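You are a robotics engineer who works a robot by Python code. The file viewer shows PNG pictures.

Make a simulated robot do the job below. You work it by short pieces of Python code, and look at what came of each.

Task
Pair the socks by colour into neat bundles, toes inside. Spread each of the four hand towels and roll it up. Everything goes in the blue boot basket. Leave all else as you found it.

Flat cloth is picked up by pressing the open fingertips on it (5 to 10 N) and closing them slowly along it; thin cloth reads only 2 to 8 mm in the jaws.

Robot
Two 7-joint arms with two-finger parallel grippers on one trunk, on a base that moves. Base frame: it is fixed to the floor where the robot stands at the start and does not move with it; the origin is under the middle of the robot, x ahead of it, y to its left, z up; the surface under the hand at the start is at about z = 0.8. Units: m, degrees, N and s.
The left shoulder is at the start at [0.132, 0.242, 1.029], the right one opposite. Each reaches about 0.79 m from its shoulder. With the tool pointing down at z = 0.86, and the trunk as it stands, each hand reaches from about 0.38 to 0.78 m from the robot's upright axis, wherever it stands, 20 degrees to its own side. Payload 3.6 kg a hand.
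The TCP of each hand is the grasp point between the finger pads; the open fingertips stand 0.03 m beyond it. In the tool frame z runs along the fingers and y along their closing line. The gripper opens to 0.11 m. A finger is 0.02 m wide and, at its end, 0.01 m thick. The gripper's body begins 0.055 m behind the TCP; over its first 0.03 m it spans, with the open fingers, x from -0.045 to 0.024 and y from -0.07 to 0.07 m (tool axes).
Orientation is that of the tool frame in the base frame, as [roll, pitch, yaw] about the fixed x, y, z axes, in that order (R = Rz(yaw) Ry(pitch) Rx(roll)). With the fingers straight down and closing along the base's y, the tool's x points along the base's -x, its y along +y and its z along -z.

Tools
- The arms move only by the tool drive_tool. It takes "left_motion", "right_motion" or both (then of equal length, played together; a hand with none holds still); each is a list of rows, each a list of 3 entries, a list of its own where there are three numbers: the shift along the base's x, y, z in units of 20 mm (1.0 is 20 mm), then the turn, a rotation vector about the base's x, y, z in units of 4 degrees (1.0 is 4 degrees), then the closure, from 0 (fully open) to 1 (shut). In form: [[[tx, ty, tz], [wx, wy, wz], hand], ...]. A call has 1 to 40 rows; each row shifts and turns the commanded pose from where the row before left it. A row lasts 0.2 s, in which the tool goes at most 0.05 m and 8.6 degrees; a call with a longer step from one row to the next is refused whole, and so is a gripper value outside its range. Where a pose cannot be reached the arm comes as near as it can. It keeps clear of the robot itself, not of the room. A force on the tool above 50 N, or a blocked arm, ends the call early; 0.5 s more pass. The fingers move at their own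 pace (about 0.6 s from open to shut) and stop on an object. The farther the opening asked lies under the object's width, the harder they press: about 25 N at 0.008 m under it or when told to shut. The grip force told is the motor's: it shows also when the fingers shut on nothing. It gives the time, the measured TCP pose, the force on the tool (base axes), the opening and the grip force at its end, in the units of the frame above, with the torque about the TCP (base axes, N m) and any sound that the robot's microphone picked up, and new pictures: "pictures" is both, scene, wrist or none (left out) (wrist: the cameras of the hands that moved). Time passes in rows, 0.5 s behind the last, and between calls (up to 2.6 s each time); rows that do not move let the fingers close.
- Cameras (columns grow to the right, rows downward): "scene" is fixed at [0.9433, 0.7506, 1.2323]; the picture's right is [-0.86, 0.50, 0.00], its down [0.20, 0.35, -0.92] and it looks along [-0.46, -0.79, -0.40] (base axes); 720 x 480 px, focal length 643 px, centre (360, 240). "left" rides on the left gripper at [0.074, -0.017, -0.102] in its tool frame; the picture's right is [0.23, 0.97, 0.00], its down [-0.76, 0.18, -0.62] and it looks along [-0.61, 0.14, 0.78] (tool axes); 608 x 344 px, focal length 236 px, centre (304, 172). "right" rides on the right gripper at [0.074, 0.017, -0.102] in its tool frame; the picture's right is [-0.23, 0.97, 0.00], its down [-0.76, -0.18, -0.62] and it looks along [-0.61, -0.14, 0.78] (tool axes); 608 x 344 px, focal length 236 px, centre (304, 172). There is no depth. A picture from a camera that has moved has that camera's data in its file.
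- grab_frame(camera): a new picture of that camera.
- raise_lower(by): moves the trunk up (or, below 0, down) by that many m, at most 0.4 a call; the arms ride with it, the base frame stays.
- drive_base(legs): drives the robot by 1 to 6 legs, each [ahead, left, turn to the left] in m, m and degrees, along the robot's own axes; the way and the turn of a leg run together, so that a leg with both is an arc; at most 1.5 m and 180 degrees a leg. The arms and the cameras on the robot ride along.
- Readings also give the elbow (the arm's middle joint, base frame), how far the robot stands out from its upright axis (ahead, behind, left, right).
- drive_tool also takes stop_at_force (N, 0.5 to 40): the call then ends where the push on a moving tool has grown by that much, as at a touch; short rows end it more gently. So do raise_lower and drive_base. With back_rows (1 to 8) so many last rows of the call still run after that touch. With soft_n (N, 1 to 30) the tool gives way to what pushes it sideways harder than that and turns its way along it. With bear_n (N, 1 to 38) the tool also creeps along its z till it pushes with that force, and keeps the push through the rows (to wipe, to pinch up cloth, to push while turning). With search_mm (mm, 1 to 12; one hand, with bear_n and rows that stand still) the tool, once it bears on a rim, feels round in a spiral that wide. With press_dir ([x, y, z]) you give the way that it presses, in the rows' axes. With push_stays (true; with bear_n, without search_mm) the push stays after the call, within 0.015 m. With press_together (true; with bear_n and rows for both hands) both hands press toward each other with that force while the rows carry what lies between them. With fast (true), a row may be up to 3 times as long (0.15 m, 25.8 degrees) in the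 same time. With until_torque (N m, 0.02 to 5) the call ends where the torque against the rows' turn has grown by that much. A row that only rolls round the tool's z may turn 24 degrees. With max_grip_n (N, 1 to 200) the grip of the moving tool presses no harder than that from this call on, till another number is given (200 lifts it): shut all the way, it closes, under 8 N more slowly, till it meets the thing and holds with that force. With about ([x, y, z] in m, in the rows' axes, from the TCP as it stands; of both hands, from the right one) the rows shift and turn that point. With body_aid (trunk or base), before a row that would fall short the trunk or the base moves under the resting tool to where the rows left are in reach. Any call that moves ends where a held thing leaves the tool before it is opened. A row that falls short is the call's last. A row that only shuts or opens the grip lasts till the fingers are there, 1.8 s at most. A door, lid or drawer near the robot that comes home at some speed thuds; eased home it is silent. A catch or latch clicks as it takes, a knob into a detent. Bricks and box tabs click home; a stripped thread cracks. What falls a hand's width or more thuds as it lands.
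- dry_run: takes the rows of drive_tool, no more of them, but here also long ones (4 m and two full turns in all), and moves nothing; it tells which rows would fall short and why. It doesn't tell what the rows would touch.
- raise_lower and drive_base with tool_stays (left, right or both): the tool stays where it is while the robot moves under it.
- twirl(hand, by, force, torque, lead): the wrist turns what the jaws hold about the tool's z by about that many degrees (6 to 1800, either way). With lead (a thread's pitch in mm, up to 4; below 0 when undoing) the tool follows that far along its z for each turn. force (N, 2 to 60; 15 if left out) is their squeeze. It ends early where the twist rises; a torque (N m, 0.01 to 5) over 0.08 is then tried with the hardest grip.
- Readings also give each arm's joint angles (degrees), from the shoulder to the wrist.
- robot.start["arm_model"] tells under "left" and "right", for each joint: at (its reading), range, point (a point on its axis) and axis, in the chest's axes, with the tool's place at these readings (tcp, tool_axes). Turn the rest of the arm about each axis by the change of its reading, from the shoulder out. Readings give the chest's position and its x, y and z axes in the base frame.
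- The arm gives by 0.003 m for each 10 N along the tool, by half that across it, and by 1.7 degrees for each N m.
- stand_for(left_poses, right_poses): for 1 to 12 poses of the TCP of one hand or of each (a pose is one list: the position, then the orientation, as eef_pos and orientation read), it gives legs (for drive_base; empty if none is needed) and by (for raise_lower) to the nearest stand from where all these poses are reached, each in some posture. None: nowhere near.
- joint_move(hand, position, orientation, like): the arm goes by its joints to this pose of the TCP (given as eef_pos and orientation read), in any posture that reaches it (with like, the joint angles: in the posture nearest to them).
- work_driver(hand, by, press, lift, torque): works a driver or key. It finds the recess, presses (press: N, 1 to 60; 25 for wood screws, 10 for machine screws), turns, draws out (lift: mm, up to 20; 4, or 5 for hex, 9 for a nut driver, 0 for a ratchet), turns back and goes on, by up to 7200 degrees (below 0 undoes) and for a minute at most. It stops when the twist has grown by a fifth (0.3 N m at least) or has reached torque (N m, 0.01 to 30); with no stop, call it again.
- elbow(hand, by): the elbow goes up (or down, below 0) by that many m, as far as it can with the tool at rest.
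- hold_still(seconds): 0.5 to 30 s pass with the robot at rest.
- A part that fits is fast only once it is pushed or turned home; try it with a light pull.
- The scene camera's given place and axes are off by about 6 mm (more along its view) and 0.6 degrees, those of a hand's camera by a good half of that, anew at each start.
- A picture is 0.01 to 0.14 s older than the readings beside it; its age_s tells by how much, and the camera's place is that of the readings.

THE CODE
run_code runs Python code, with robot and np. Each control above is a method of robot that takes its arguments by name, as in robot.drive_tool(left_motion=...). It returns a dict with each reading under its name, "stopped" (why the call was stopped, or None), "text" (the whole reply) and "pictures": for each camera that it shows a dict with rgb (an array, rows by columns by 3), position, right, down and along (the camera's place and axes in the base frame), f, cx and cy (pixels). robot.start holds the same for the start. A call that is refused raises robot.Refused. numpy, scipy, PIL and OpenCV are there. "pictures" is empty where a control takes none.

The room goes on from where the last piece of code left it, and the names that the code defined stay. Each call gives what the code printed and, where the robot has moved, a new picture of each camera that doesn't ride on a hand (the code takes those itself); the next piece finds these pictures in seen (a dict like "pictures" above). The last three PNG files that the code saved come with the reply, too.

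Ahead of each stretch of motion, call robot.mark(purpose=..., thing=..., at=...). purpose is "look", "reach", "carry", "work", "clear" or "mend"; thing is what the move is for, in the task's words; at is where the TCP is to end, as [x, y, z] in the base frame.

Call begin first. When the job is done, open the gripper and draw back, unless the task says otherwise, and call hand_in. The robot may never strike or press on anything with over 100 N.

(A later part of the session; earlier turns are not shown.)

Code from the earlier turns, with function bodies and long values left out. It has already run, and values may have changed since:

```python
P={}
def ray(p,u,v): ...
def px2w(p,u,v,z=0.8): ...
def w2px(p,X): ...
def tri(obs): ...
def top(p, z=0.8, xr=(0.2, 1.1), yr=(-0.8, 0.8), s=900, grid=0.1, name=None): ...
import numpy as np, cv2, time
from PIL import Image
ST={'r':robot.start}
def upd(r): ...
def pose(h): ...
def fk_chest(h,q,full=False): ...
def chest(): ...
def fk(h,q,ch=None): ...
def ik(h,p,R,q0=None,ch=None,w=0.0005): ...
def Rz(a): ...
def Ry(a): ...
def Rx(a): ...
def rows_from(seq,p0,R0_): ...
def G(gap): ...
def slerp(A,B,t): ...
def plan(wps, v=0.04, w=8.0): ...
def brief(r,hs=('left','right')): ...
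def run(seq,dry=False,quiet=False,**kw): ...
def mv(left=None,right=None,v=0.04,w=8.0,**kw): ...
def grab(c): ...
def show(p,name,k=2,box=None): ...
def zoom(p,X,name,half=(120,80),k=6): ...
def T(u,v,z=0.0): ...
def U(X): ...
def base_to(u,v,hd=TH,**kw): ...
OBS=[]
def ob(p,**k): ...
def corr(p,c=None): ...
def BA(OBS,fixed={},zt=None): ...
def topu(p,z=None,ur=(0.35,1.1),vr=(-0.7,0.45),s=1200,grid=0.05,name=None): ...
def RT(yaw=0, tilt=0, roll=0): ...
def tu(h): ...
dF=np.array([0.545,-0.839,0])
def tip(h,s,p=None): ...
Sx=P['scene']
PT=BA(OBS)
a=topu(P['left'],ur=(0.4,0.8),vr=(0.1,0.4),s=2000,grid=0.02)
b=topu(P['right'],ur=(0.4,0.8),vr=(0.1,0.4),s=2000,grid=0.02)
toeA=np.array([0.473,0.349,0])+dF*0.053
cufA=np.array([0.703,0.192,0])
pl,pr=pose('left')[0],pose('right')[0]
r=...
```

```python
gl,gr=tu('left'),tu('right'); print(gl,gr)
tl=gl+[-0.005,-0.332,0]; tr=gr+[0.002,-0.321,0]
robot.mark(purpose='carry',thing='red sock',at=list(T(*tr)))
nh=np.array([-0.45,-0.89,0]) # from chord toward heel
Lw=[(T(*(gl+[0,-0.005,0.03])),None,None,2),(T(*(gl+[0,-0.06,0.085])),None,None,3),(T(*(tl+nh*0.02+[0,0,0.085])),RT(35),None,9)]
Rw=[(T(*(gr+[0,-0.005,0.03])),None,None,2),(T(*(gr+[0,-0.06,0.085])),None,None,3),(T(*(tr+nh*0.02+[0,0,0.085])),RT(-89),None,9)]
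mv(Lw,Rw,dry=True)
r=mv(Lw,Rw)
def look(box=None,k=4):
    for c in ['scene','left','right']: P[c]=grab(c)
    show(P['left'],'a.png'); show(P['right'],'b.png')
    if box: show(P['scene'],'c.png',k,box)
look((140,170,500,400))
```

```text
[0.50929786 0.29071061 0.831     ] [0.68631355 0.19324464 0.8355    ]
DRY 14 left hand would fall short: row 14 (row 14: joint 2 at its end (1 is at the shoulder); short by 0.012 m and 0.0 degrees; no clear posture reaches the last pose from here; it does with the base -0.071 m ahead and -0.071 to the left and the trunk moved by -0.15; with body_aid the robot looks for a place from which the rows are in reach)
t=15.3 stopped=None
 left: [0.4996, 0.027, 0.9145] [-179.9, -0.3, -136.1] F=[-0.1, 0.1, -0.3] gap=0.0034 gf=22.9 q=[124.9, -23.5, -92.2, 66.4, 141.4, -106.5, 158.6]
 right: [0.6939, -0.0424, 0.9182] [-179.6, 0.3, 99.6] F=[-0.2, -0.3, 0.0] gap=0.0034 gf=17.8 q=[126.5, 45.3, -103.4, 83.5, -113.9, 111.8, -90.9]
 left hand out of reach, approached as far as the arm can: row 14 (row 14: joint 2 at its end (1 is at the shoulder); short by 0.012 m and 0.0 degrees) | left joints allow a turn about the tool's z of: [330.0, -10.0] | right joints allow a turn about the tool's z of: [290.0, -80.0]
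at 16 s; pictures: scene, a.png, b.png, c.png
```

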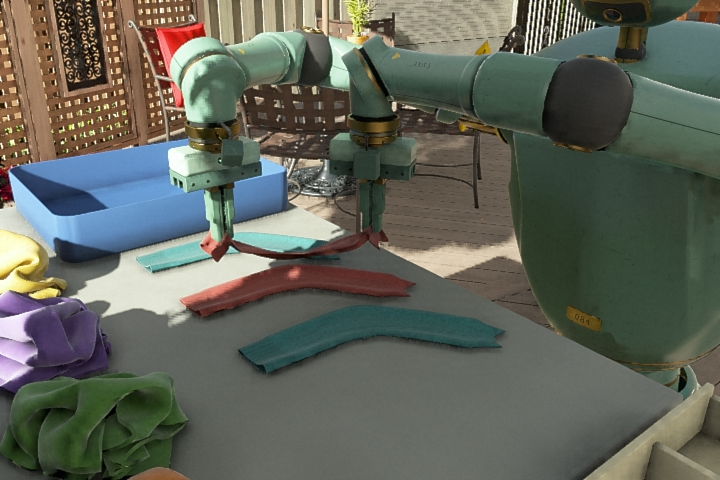

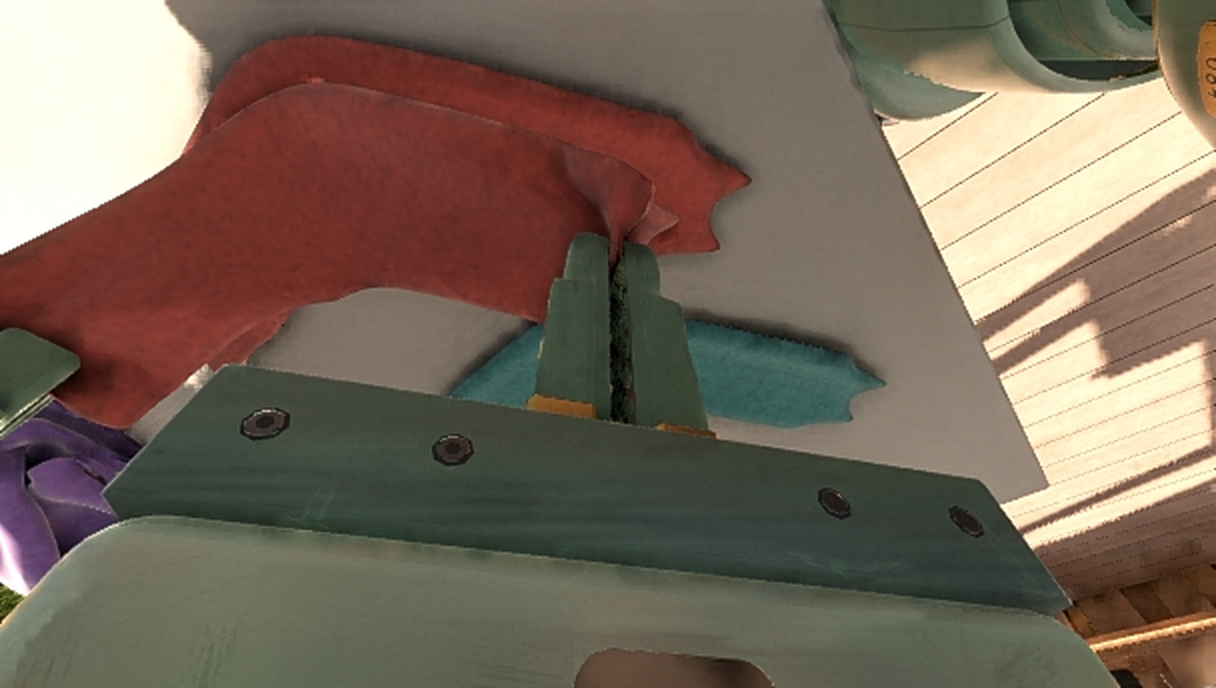

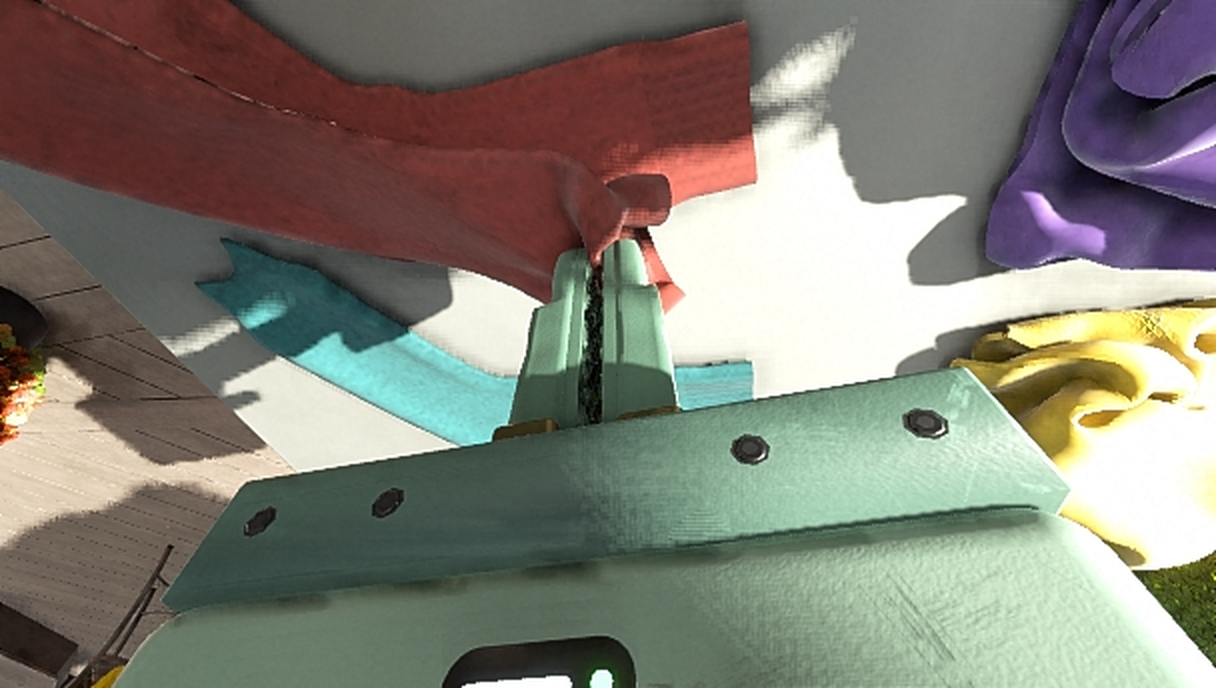

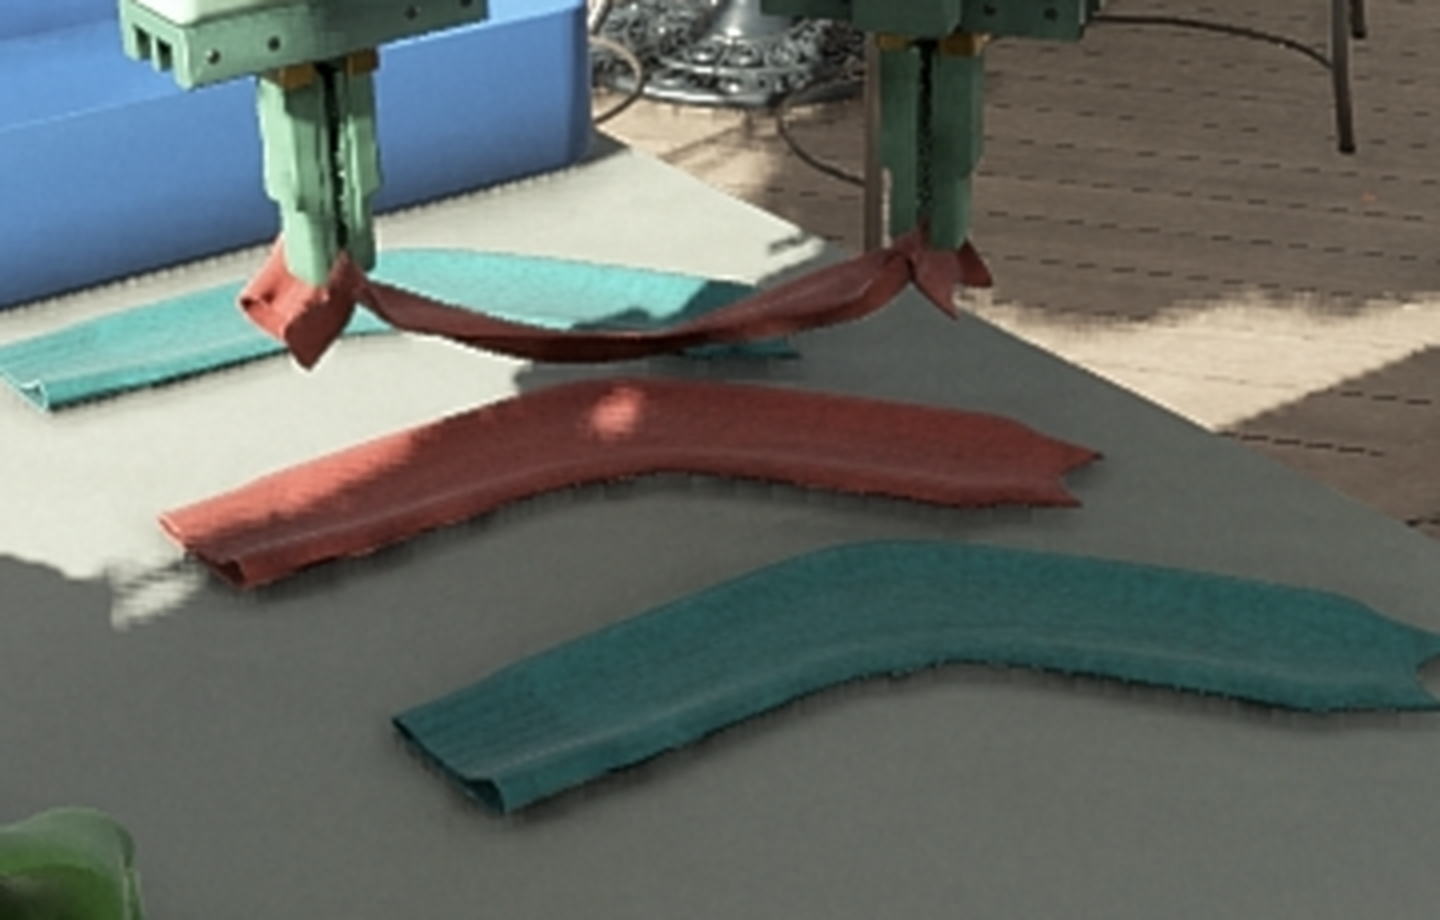

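```python
ob(P['left'],Ce1=(751,180),Ce2=(718,249),Be1=(886,383),Be2=(855,420))
ob(P['right'],Ccl=(745,21),Ccr=(756,182),De2=(222,239),De1=(196,285),Dcl=(752,361))
PT=BA(OBS)
print({n:U(PT[n]).round(4)[:2].tolist() for n in PT})
for h,nm in (('left',['Ce1','Ce2']),('right',['Ccl','Ccr'])):
    for (p,n,u,v) in OBS:
        if p['cam']==h and n[1:] in [k[1:] for k in nm] and n[0] in 'AC': print(h,n,U(px2w(corr(p),u,v,PT[n][2])).round(4))
```

```text
scene [ 0.4  0.2 -3.1] [ 0.32  0.39 -0.11]
left [0.3 4.7 1.8] [0.73 0.3  1.  ]
right [ 2.4 -0.6  6.7] [ 0.32 -0.14  0.08]
z0 0.7977464774257388 rms 0.976400940366156
{'Acl': [0.7425, 0.2206], 'Acr': [0.7406, 0.1592], 'Ae1': [0.4605, 0.3424], 'Ae2': [0.4929, 0.3619], 'Bcl': [0.7429, 0.0618], 'Bcr': [0.7433, 0.0003], 'Be1': [0.452, 0.1707], 'Be2': [0.4854, 0.192], 'Ccl': [0.7431, -0.1], 'Ccr': [0.7451, -0.1603], 'Ce1': [0.4493, 0.0012], 'Ce2': [0.4813, 0.0233], 'Dcl': [0.7407, -0.269], 'Dcr': [0.7395, -0.3337], 'De1': [0.454, -0.1558], 'De2': [0.4849, -0.136]}
left Ae1 [0.4612 0.3445 0.8017]
left Ae2 [0.4931 0.3627 0.8018]
left Ce2 [0.4819 0.0235 0.7981]
left Ae1 [0.4604 0.3405 0.8017]
left Ce1 [4.477e-01 3.000e-04 8.000e-01]
left Ce2 [0.4789 0.0201 0.7981]
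right Acr [0.7356 0.1573 0.8021]
right Ccr [ 0.7457 -0.1583  0.8023]
right Ccl [ 0.7449 -0.1013  0.8027]
right Acl [0.7407 0.2222 0.804 ]
right Ccl [ 0.7424 -0.0994  0.8027]
right Ccr [ 0.7451 -0.1612  0.8023]
at 16 s; pictures: none, as the robot has not moved
```

```python
tl=np.array([0.499,-0.047,0.839]); tr=np.array([0.688,-0.128,0.842])
Lw=[(T(*(tl+[0,-0.001,0.03])),RT(35),None,3),(T(*tl),None,None,3),(T(*(tl-dF*0.016)),None,G(0.04),5)]
Rw=[(T(*(tr+[-0.003,-0.008,0.03])),RT(-89),None,3),(T(*tr),None,None,3),(T(*(tr+[0.016,0,0])),None,G(0.04),5)]
r=mv(Lw,Rw)
look((140,200,500,400))
```

```text
t=18.0 stopped=None
 left: [0.4902, 0.0403, 0.8381] [-179.7, 0.1, -136.5] F=[0.1, 0.0, 0.0] gap=0.0397 gf=0.3 q=[114.1, -20.5, -95.6, 74.9, 128.3, -101.2, 161.2]
 right: [0.715, -0.0209, 0.8418] [-179.7, 0.0, 99.7] F=[0.0, -0.1, 0.4] gap=0.0403 gf=0.1 q=[116.1, 40.9, -102.1, 78.3, -114.3, 102.0, -86.5]
 left joints allow a turn about the tool's z of: [350.0, -20.0] | right joints allow a turn about the tool's z of: [280.0, -80.0]
at 18 s; pictures: scene, a.png, b.png, c.png
```

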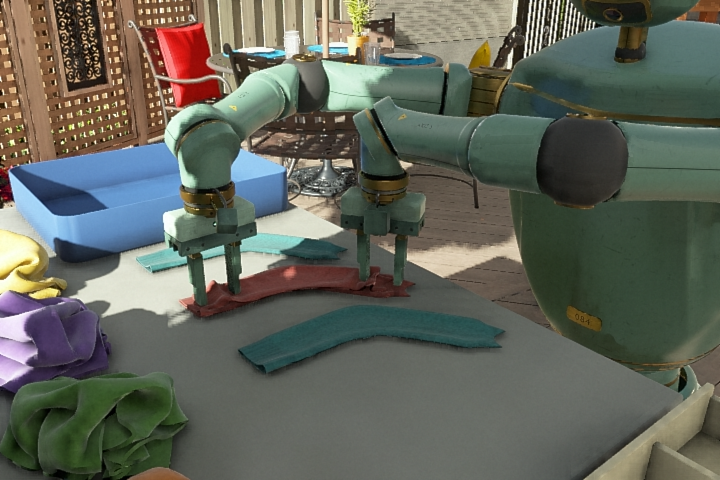

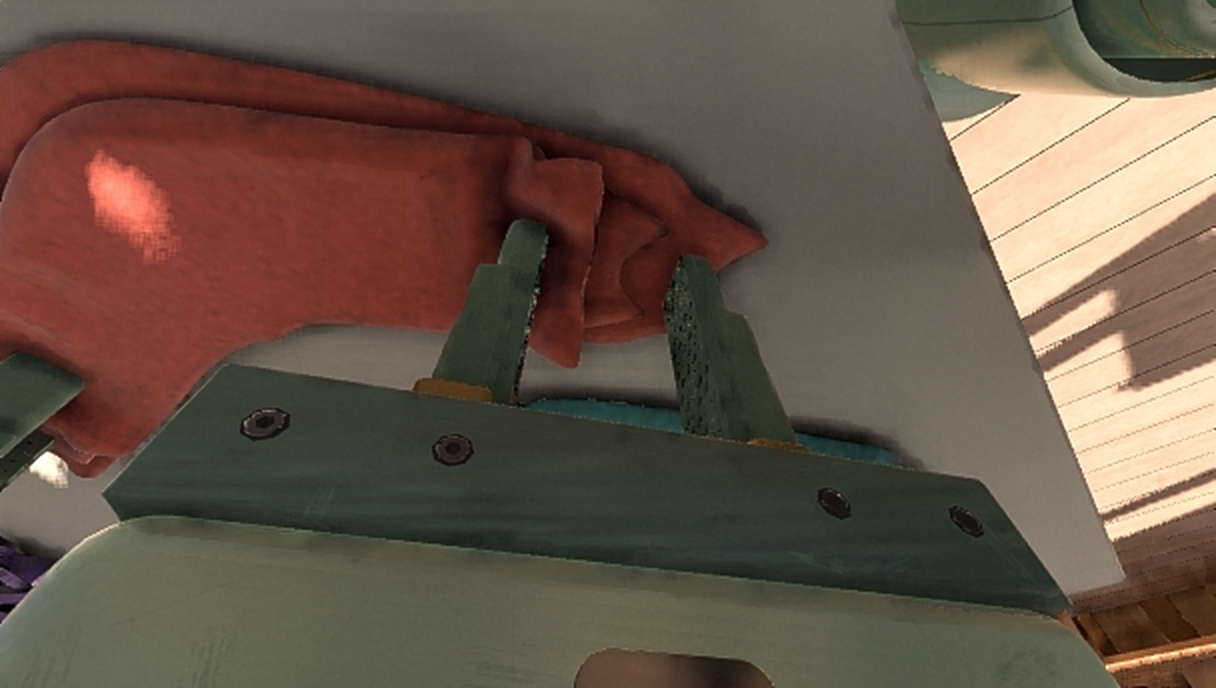

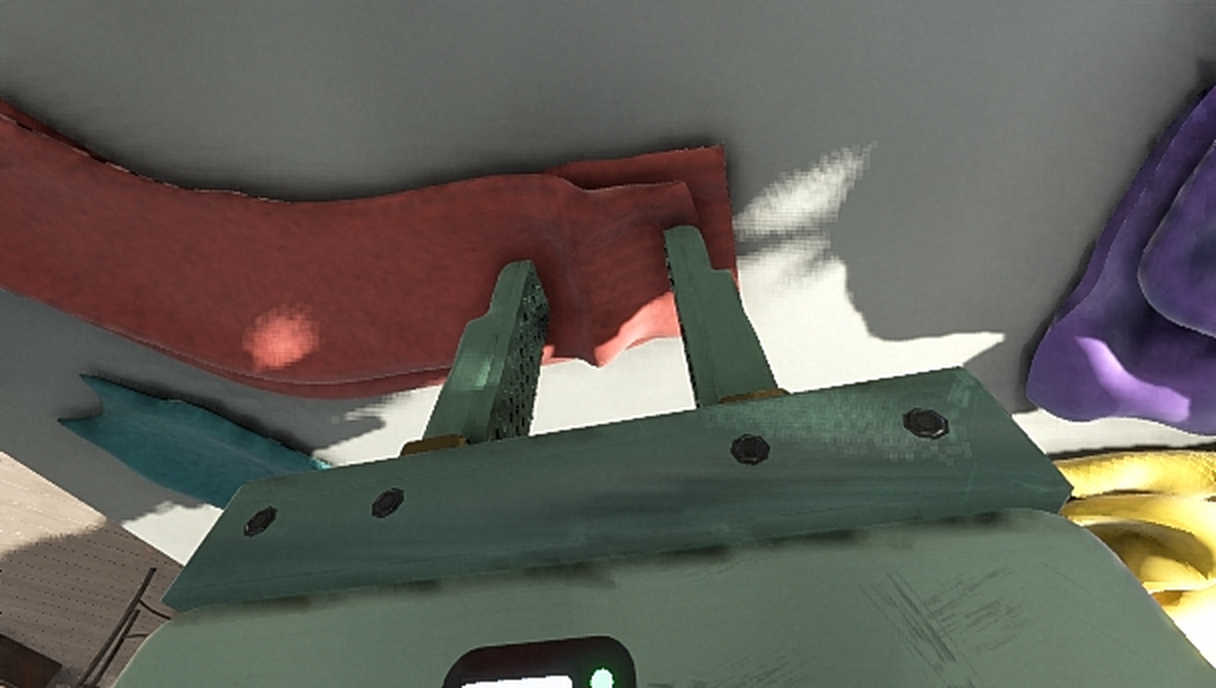

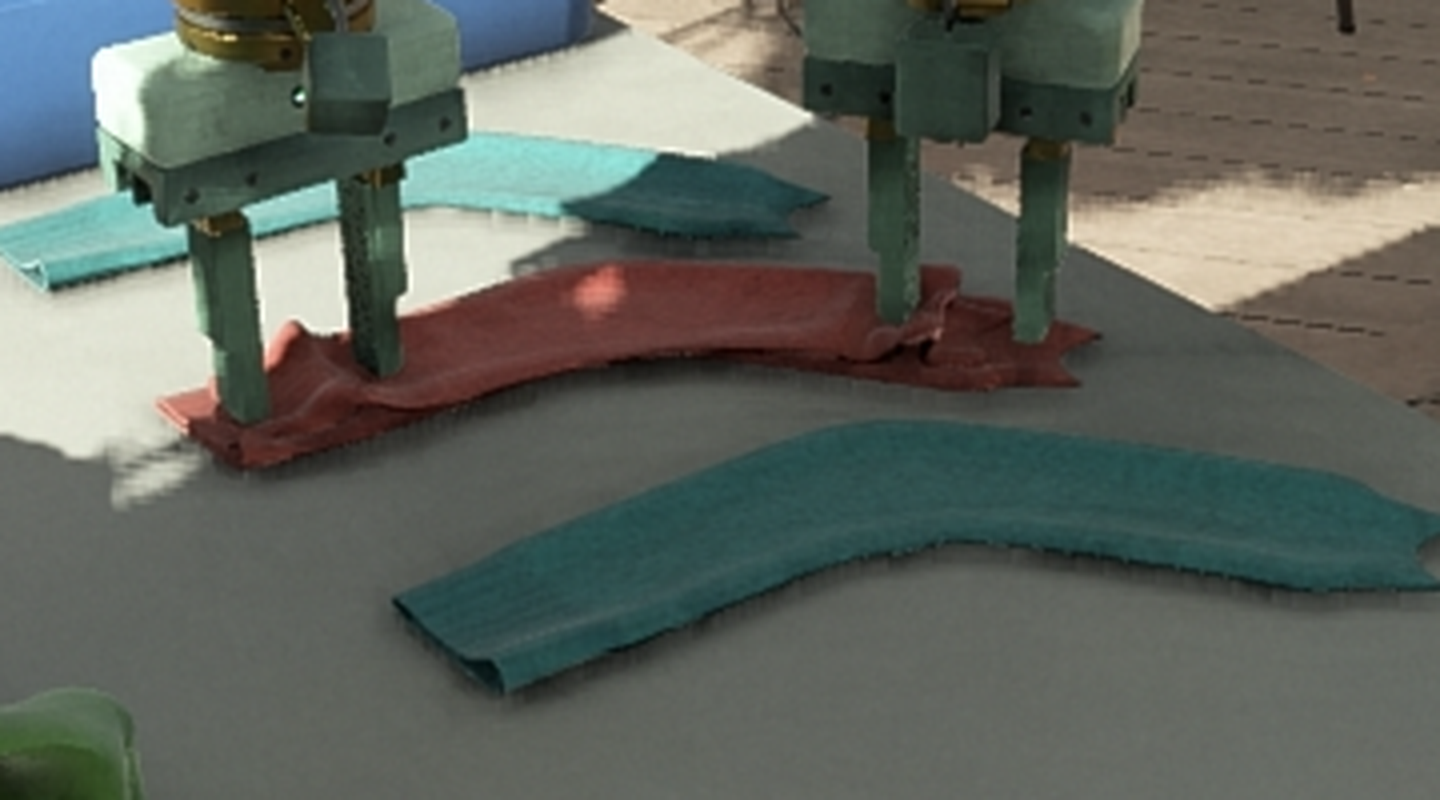

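```python
robot.mark(purpose='clear',thing='red sock',at=list(pose('right')[0]+[0,0,0.04]))
r=mv([(pose('left')[0]+[0,0,0.04],RT(33),G(0.035),3)],[(pose('right')[0]+[0,0,0.04],RT(-90),G(0.035),3)],quiet=True)
robot.mark(purpose='reach',thing='teal sock',at=list(T(0.701,-0.301,0.835)))
r=base_to(0.07,-0.02)
look((100,190,460,390))
print(tu('left'),tu('right'))
```

```text
t=21.0 stopped=None
 left: [0.5131, -0.1224, 0.8783] [179.6, -0.2, -138.7] F=[0.0, 0.1, 0.0] gap=0.0365 gf=0.2 q=[118.9, -20.5, -92.5, 73.7, 134.8, -105.3, 159.9]
 right: [0.7384, -0.1846, 0.8811] [179.8, -0.2, 98.6] F=[-0.2, 0.0, 0.4] gap=0.0342 gf=0.1 q=[120.7, 40.8, -102.3, 78.1, -113.8, 106.3, -88.0]
base [0.0721, 0.0006, 8.2] [ 0.07137906 -0.01018824  0.        ] [0.69, 0.32, 0.31, 0.5] [0.1846, 0.0157, 1.0349]
[ 0.48902777 -0.19775037  0.8783    ] [ 0.70249349 -0.29294133  0.8811    ]
at 21 s; pictures: scene, a.png, b.png, c.png
```

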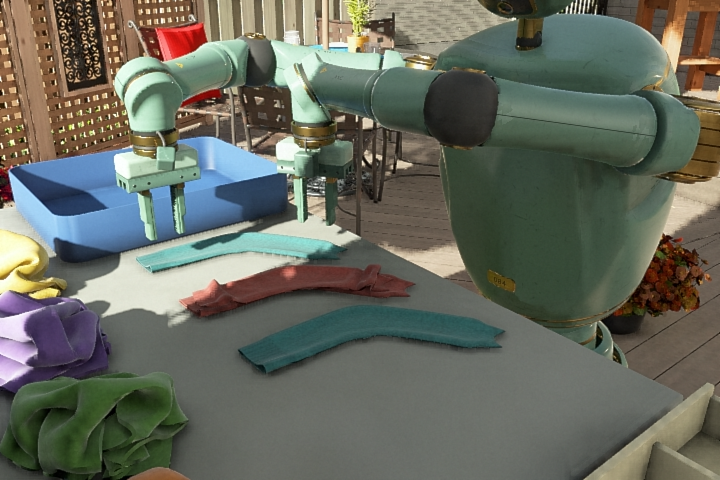

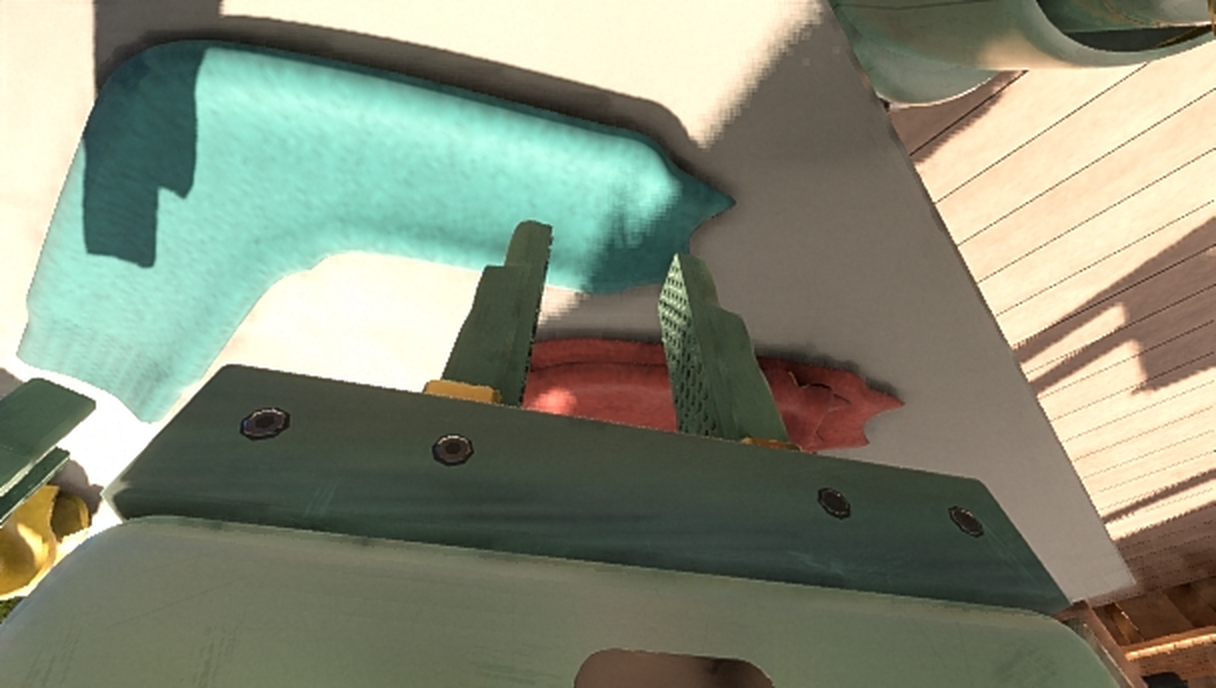

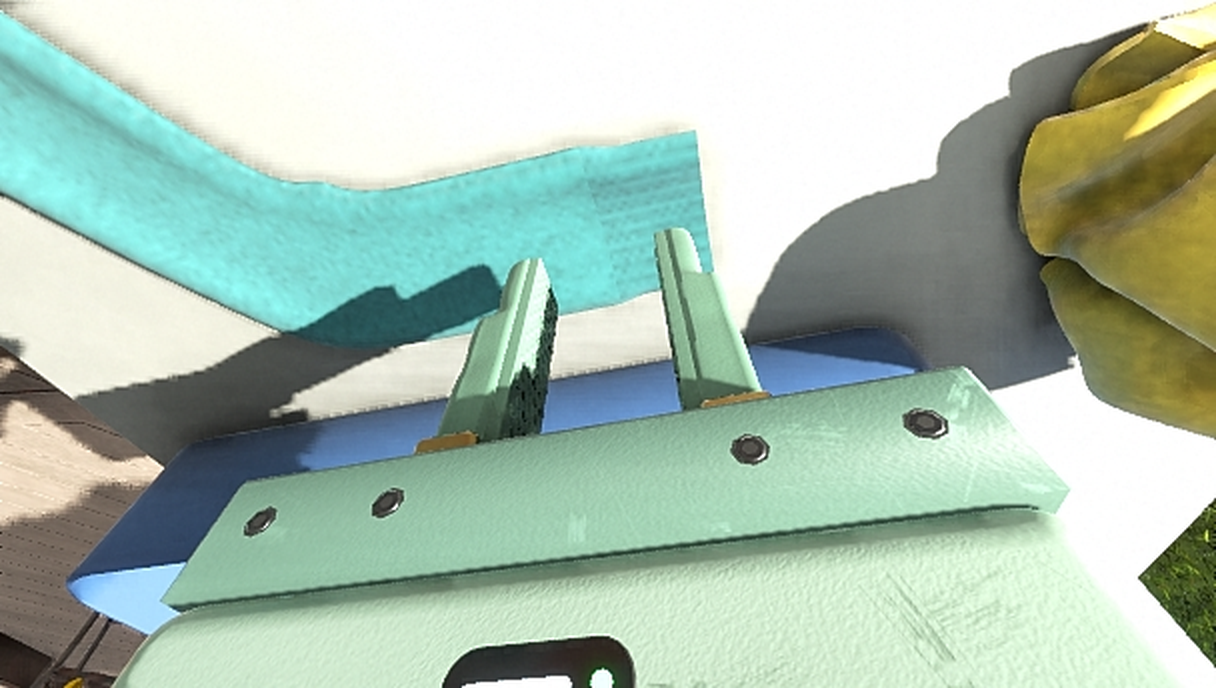

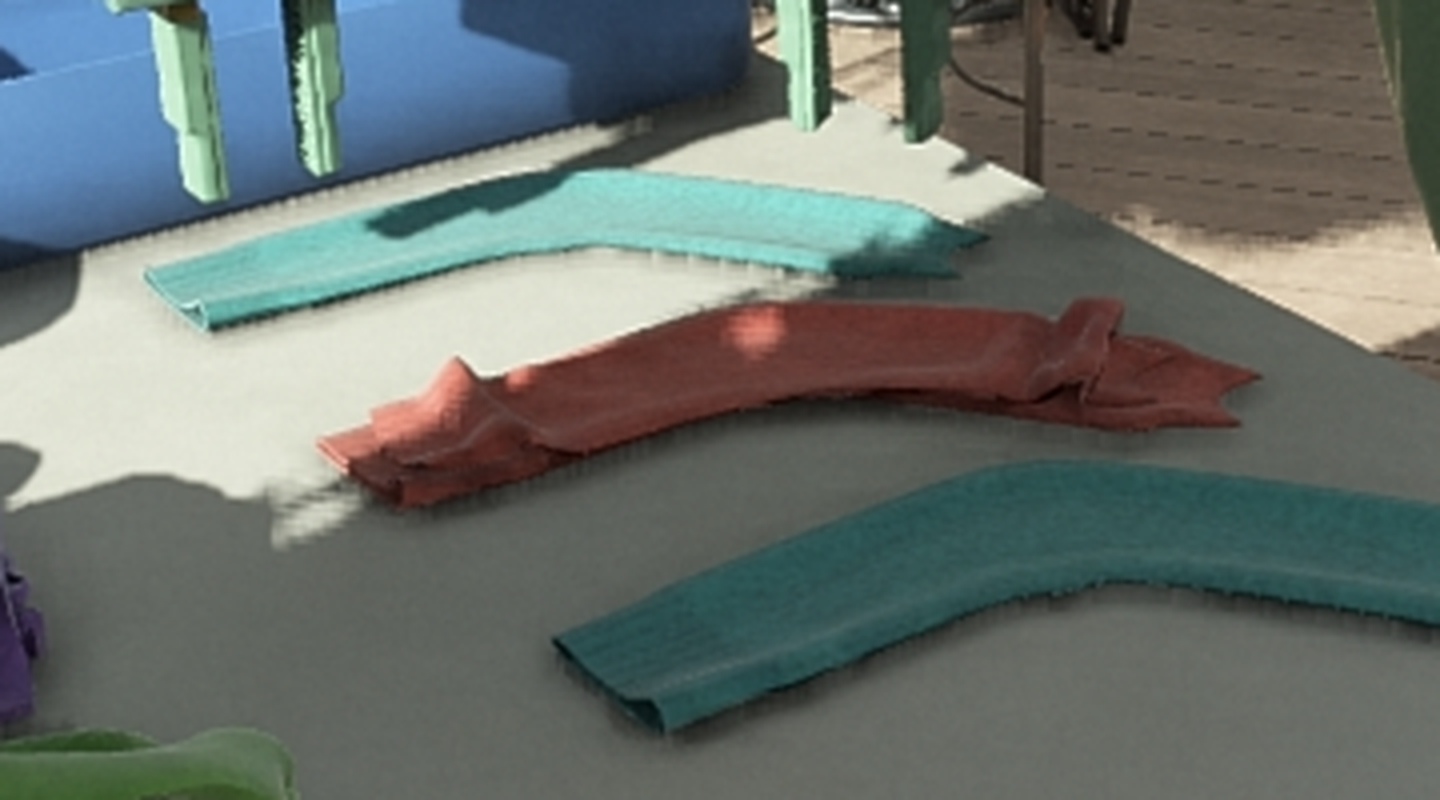

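```python
def pw(c,u,v,z=0.803,k=2): 
    p=P[c] if isinstance(c,str) else c
    return U(px2w(corr(p),u/k,v/k,z))
De1=pw('left',735,201,0.801); Dcl=pw('right',695,131,0.805); print(De1,Dcl)
toeD=De1+np.array([0.016,0.010,0])+dF*0.052; cufD=Dcl+[-0.040,-0.031,0]
print(toeD,cufD)
robot.mark(purpose='reach',thing='teal sock',at=list(T(cufD[0],cufD[1],0.835)))
r=mv([(T(toeD[0],toeD[1],0.845),RT(33),G(0.033),2),(T(toeD[0],toeD[1],0.835),None,None,1)],[(T(cufD[0],cufD[1],0.848),RT(-90),G(0.033),2),(T(cufD[0],cufD[1],0.838),None,None,1)],quiet=True)
r=mv([(None,None,None,5)],[(None,None,None,5)],bear_n=6)
```

```text
[ 0.45015817 -0.16094181  0.801     ] [ 0.74013829 -0.27018474  0.805     ]
[ 0.49449817 -0.19456981  0.801     ] [ 0.70013829 -0.30118474  0.805     ]
t=24.0 stopped=None
 left: [0.5176, -0.1178, 0.8306] [-179.7, -0.1, -138.3] F=[-0.3, 0.5, 6.8] gap=0.0334 gf=0.0 q=[113.1, -19.9, -96.3, 74.6, 127.3, -100.3, 158.3]
 right: [0.7371, -0.1918, 0.8359] [179.9, 0.0, 98.6] F=[-0.1, 0.1, 5.5] gap=0.0313 gf=0.1 q=[115.4, 42.2, -102.2, 79.0, -114.6, 100.8, -85.7]
 left joints allow a turn about the tool's z of: [350.0, -20.0] | right joints allow a turn about the tool's z of: [280.0, -90.0]
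at 24 s; pictures: scene
```

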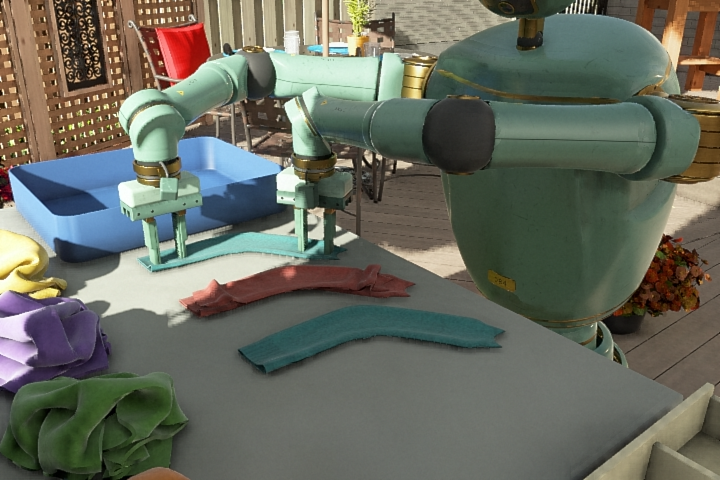

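```python
robot.mark(purpose='work',thing='teal sock',at=list(pose('right')[0]))
pl,pr=pose('left')[0],pose('right')[0]
r=mv([(pl+T(*dF)*0.013,None,G(0.006),6),(None,None,1.0,2)],[(pr+T(-1,0)*0.013,None,G(0.006),6),(None,None,1.0,2)],bear_n=6)
gl,gr=tu('left'),tu('right'); print(gl,gr)
if min(r['left_finger_gap'],r['right_finger_gap'])>0.001:
    tl=gl+[0.003,0.333,0]; tr=gr+[0.003,0.333,0]
    robot.mark(purpose='carry',thing='teal sock',at=list(T(*tr)))
    Lw=[(T(*(gl+[0,0.005,0.04])),None,None,2),(T(*(gl+[0,0.04,0.085])),None,None,2),(T(*(tl+[0,-0.06,0.085])),None,None,7),(T(*(tl+nh*0.015+[0,0,0.055])),None,None,3)]
    Rw=[(T(*(gr+[0,0.005,0.04])),None,None,2),(T(*(gr+[0,0.04,0.085])),None,None,2),(T(*(tr+[0,-0.06,0.085])),None,None,7),(T(*(tr+nh*0.015+[0,0,0.055])),None,None,3)]
    d=mv(Lw,Rw,dry=True)
    if d.get('every row is in reach'): r=mv(Lw,Rw)
look((180,200,540,400))
```

```text
t=30.6 stopped=None
 left: [0.5259, -0.1266, 0.8308] [-179.9, -0.1, -138.2] F=[-0.7, 0.7, 5.8] gap=0.0042 gf=3.3 q=[112.7, -22.2, -96.2, 69.7, 127.9, -101.2, 156.3]
 right: [0.7245, -0.1935, 0.8357] [179.9, -0.2, 98.6] F=[-0.9, -0.6, 7.2] gap=0.004 gf=21.5 q=[115.6, 44.3, -102.0, 83.1, -115.0, 100.7, -83.6]
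 left joints allow a turn about the tool's z of: [340.0, -20.0] | right joints allow a turn about the tool's z of: [280.0, -90.0]
[ 0.50105581 -0.20381719  0.8308    ] [ 0.68741891 -0.29966272  0.8357    ]
DRY 14 every row is in reach
at 31 s; pictures: scene, a.png, b.png, c.png
```

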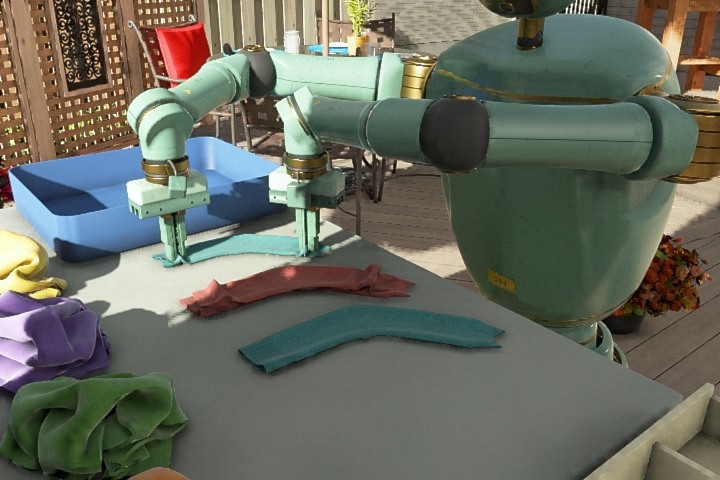

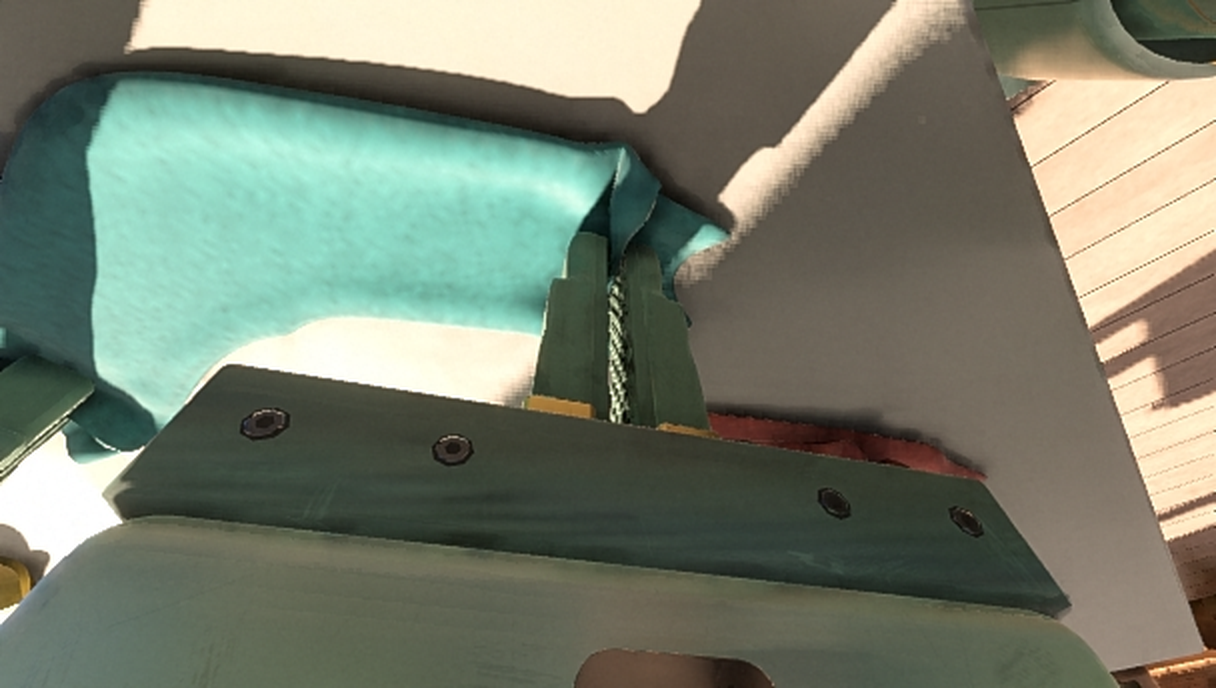

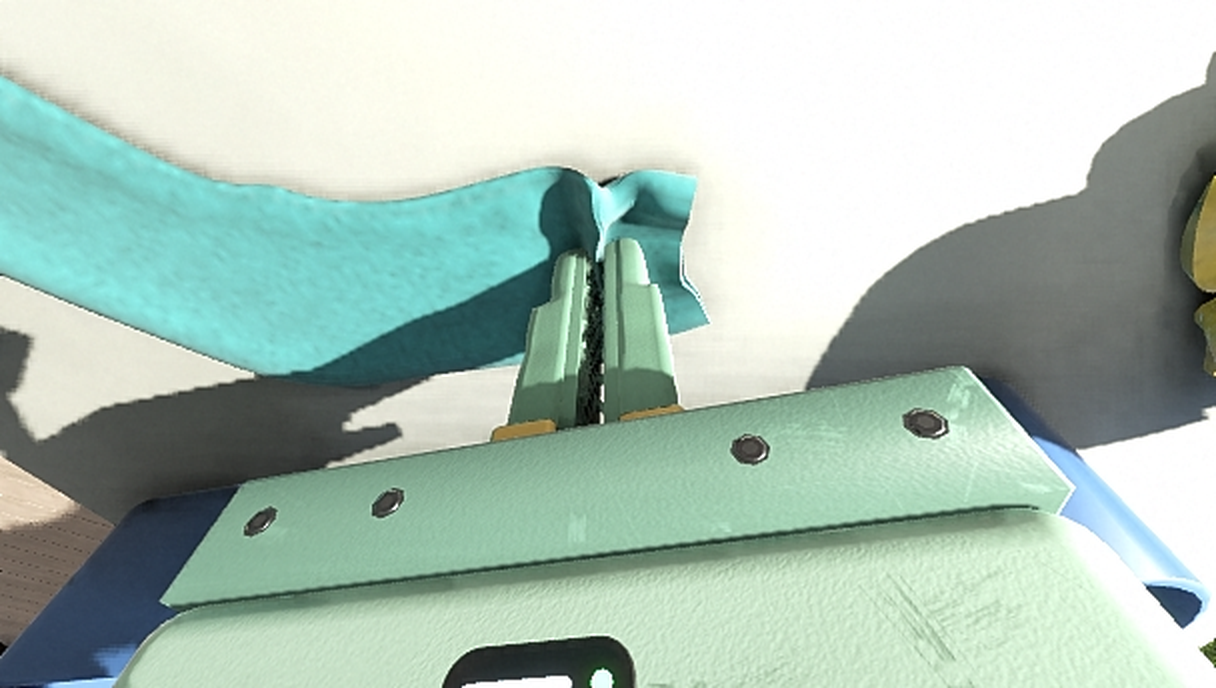

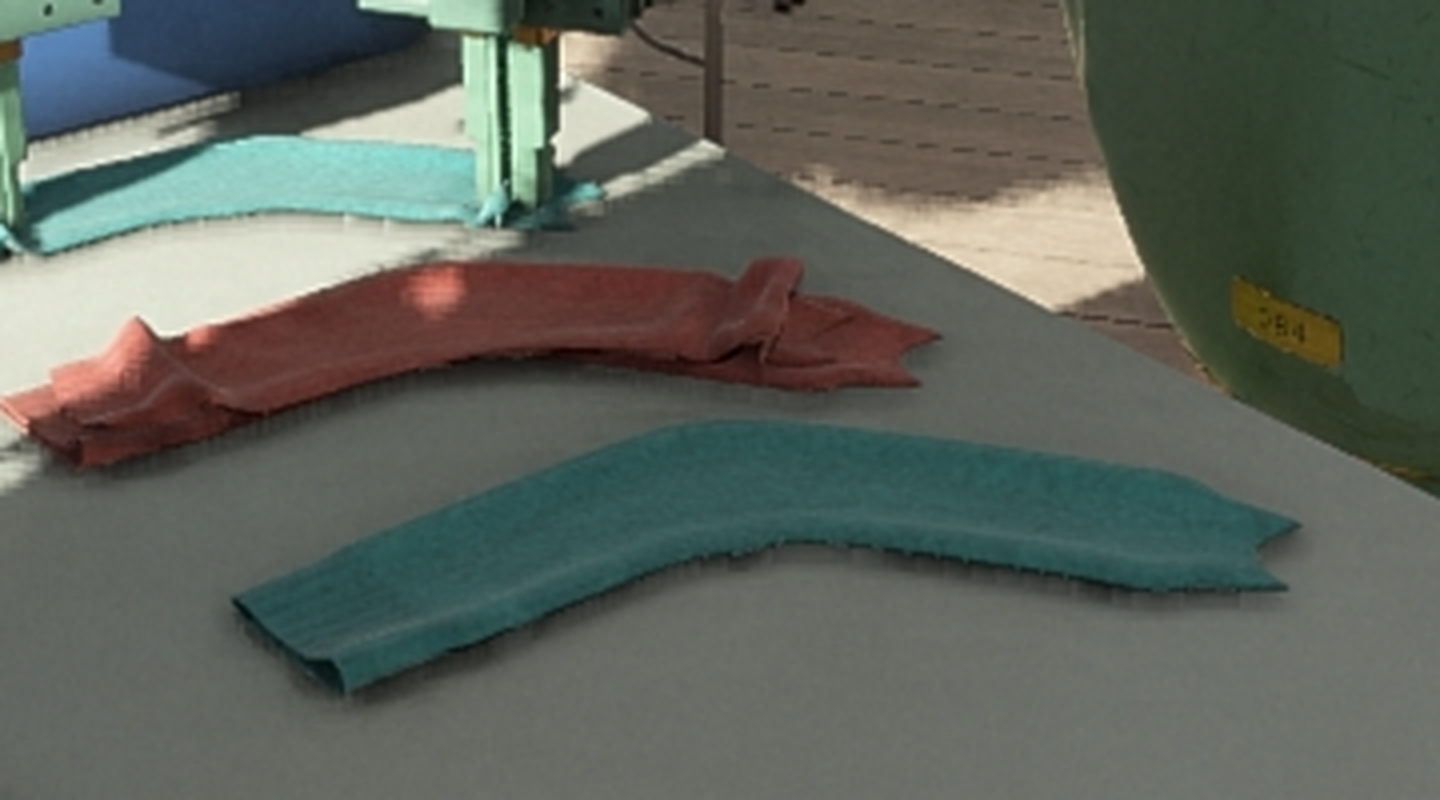

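```python
def okmv(left=None,right=None,**kw):
    d=mv(left,right,dry=True,**{k:kw[k] for k in ('v','w') if k in kw})
    if d['text'].startswith('every row is in reach'): return mv(left,right,**kw)
    print('NOT RUN'); return None
r=okmv(Lw,Rw)
look((180,200,540,400))
```

```text
DRY 14 every row is in reach
t=34.5 stopped=None
 left: [0.4747, 0.189, 0.884] [180.0, 0.0, -138.6] F=[0.0, 0.0, -0.1] gap=0.0042 gf=3.5 q=[123.0, 39.0, -96.2, 127.8, 133.1, -103.2, 153.2]
 right: [0.6727, 0.1213, 0.8873] [-179.7, 0.0, 98.7] F=[-0.1, -0.1, 0.1] gap=0.004 gf=21.7 q=[117.9, -2.6, -97.1, 56.9, -112.2, 108.2, -66.2]
 left joints allow a turn about the tool's z of: [360.0, -60.0] | right joints allow a turn about the tool's z of: [250.0, -100.0]
at 35 s; pictures: scene, a.png, b.png, c.png
```

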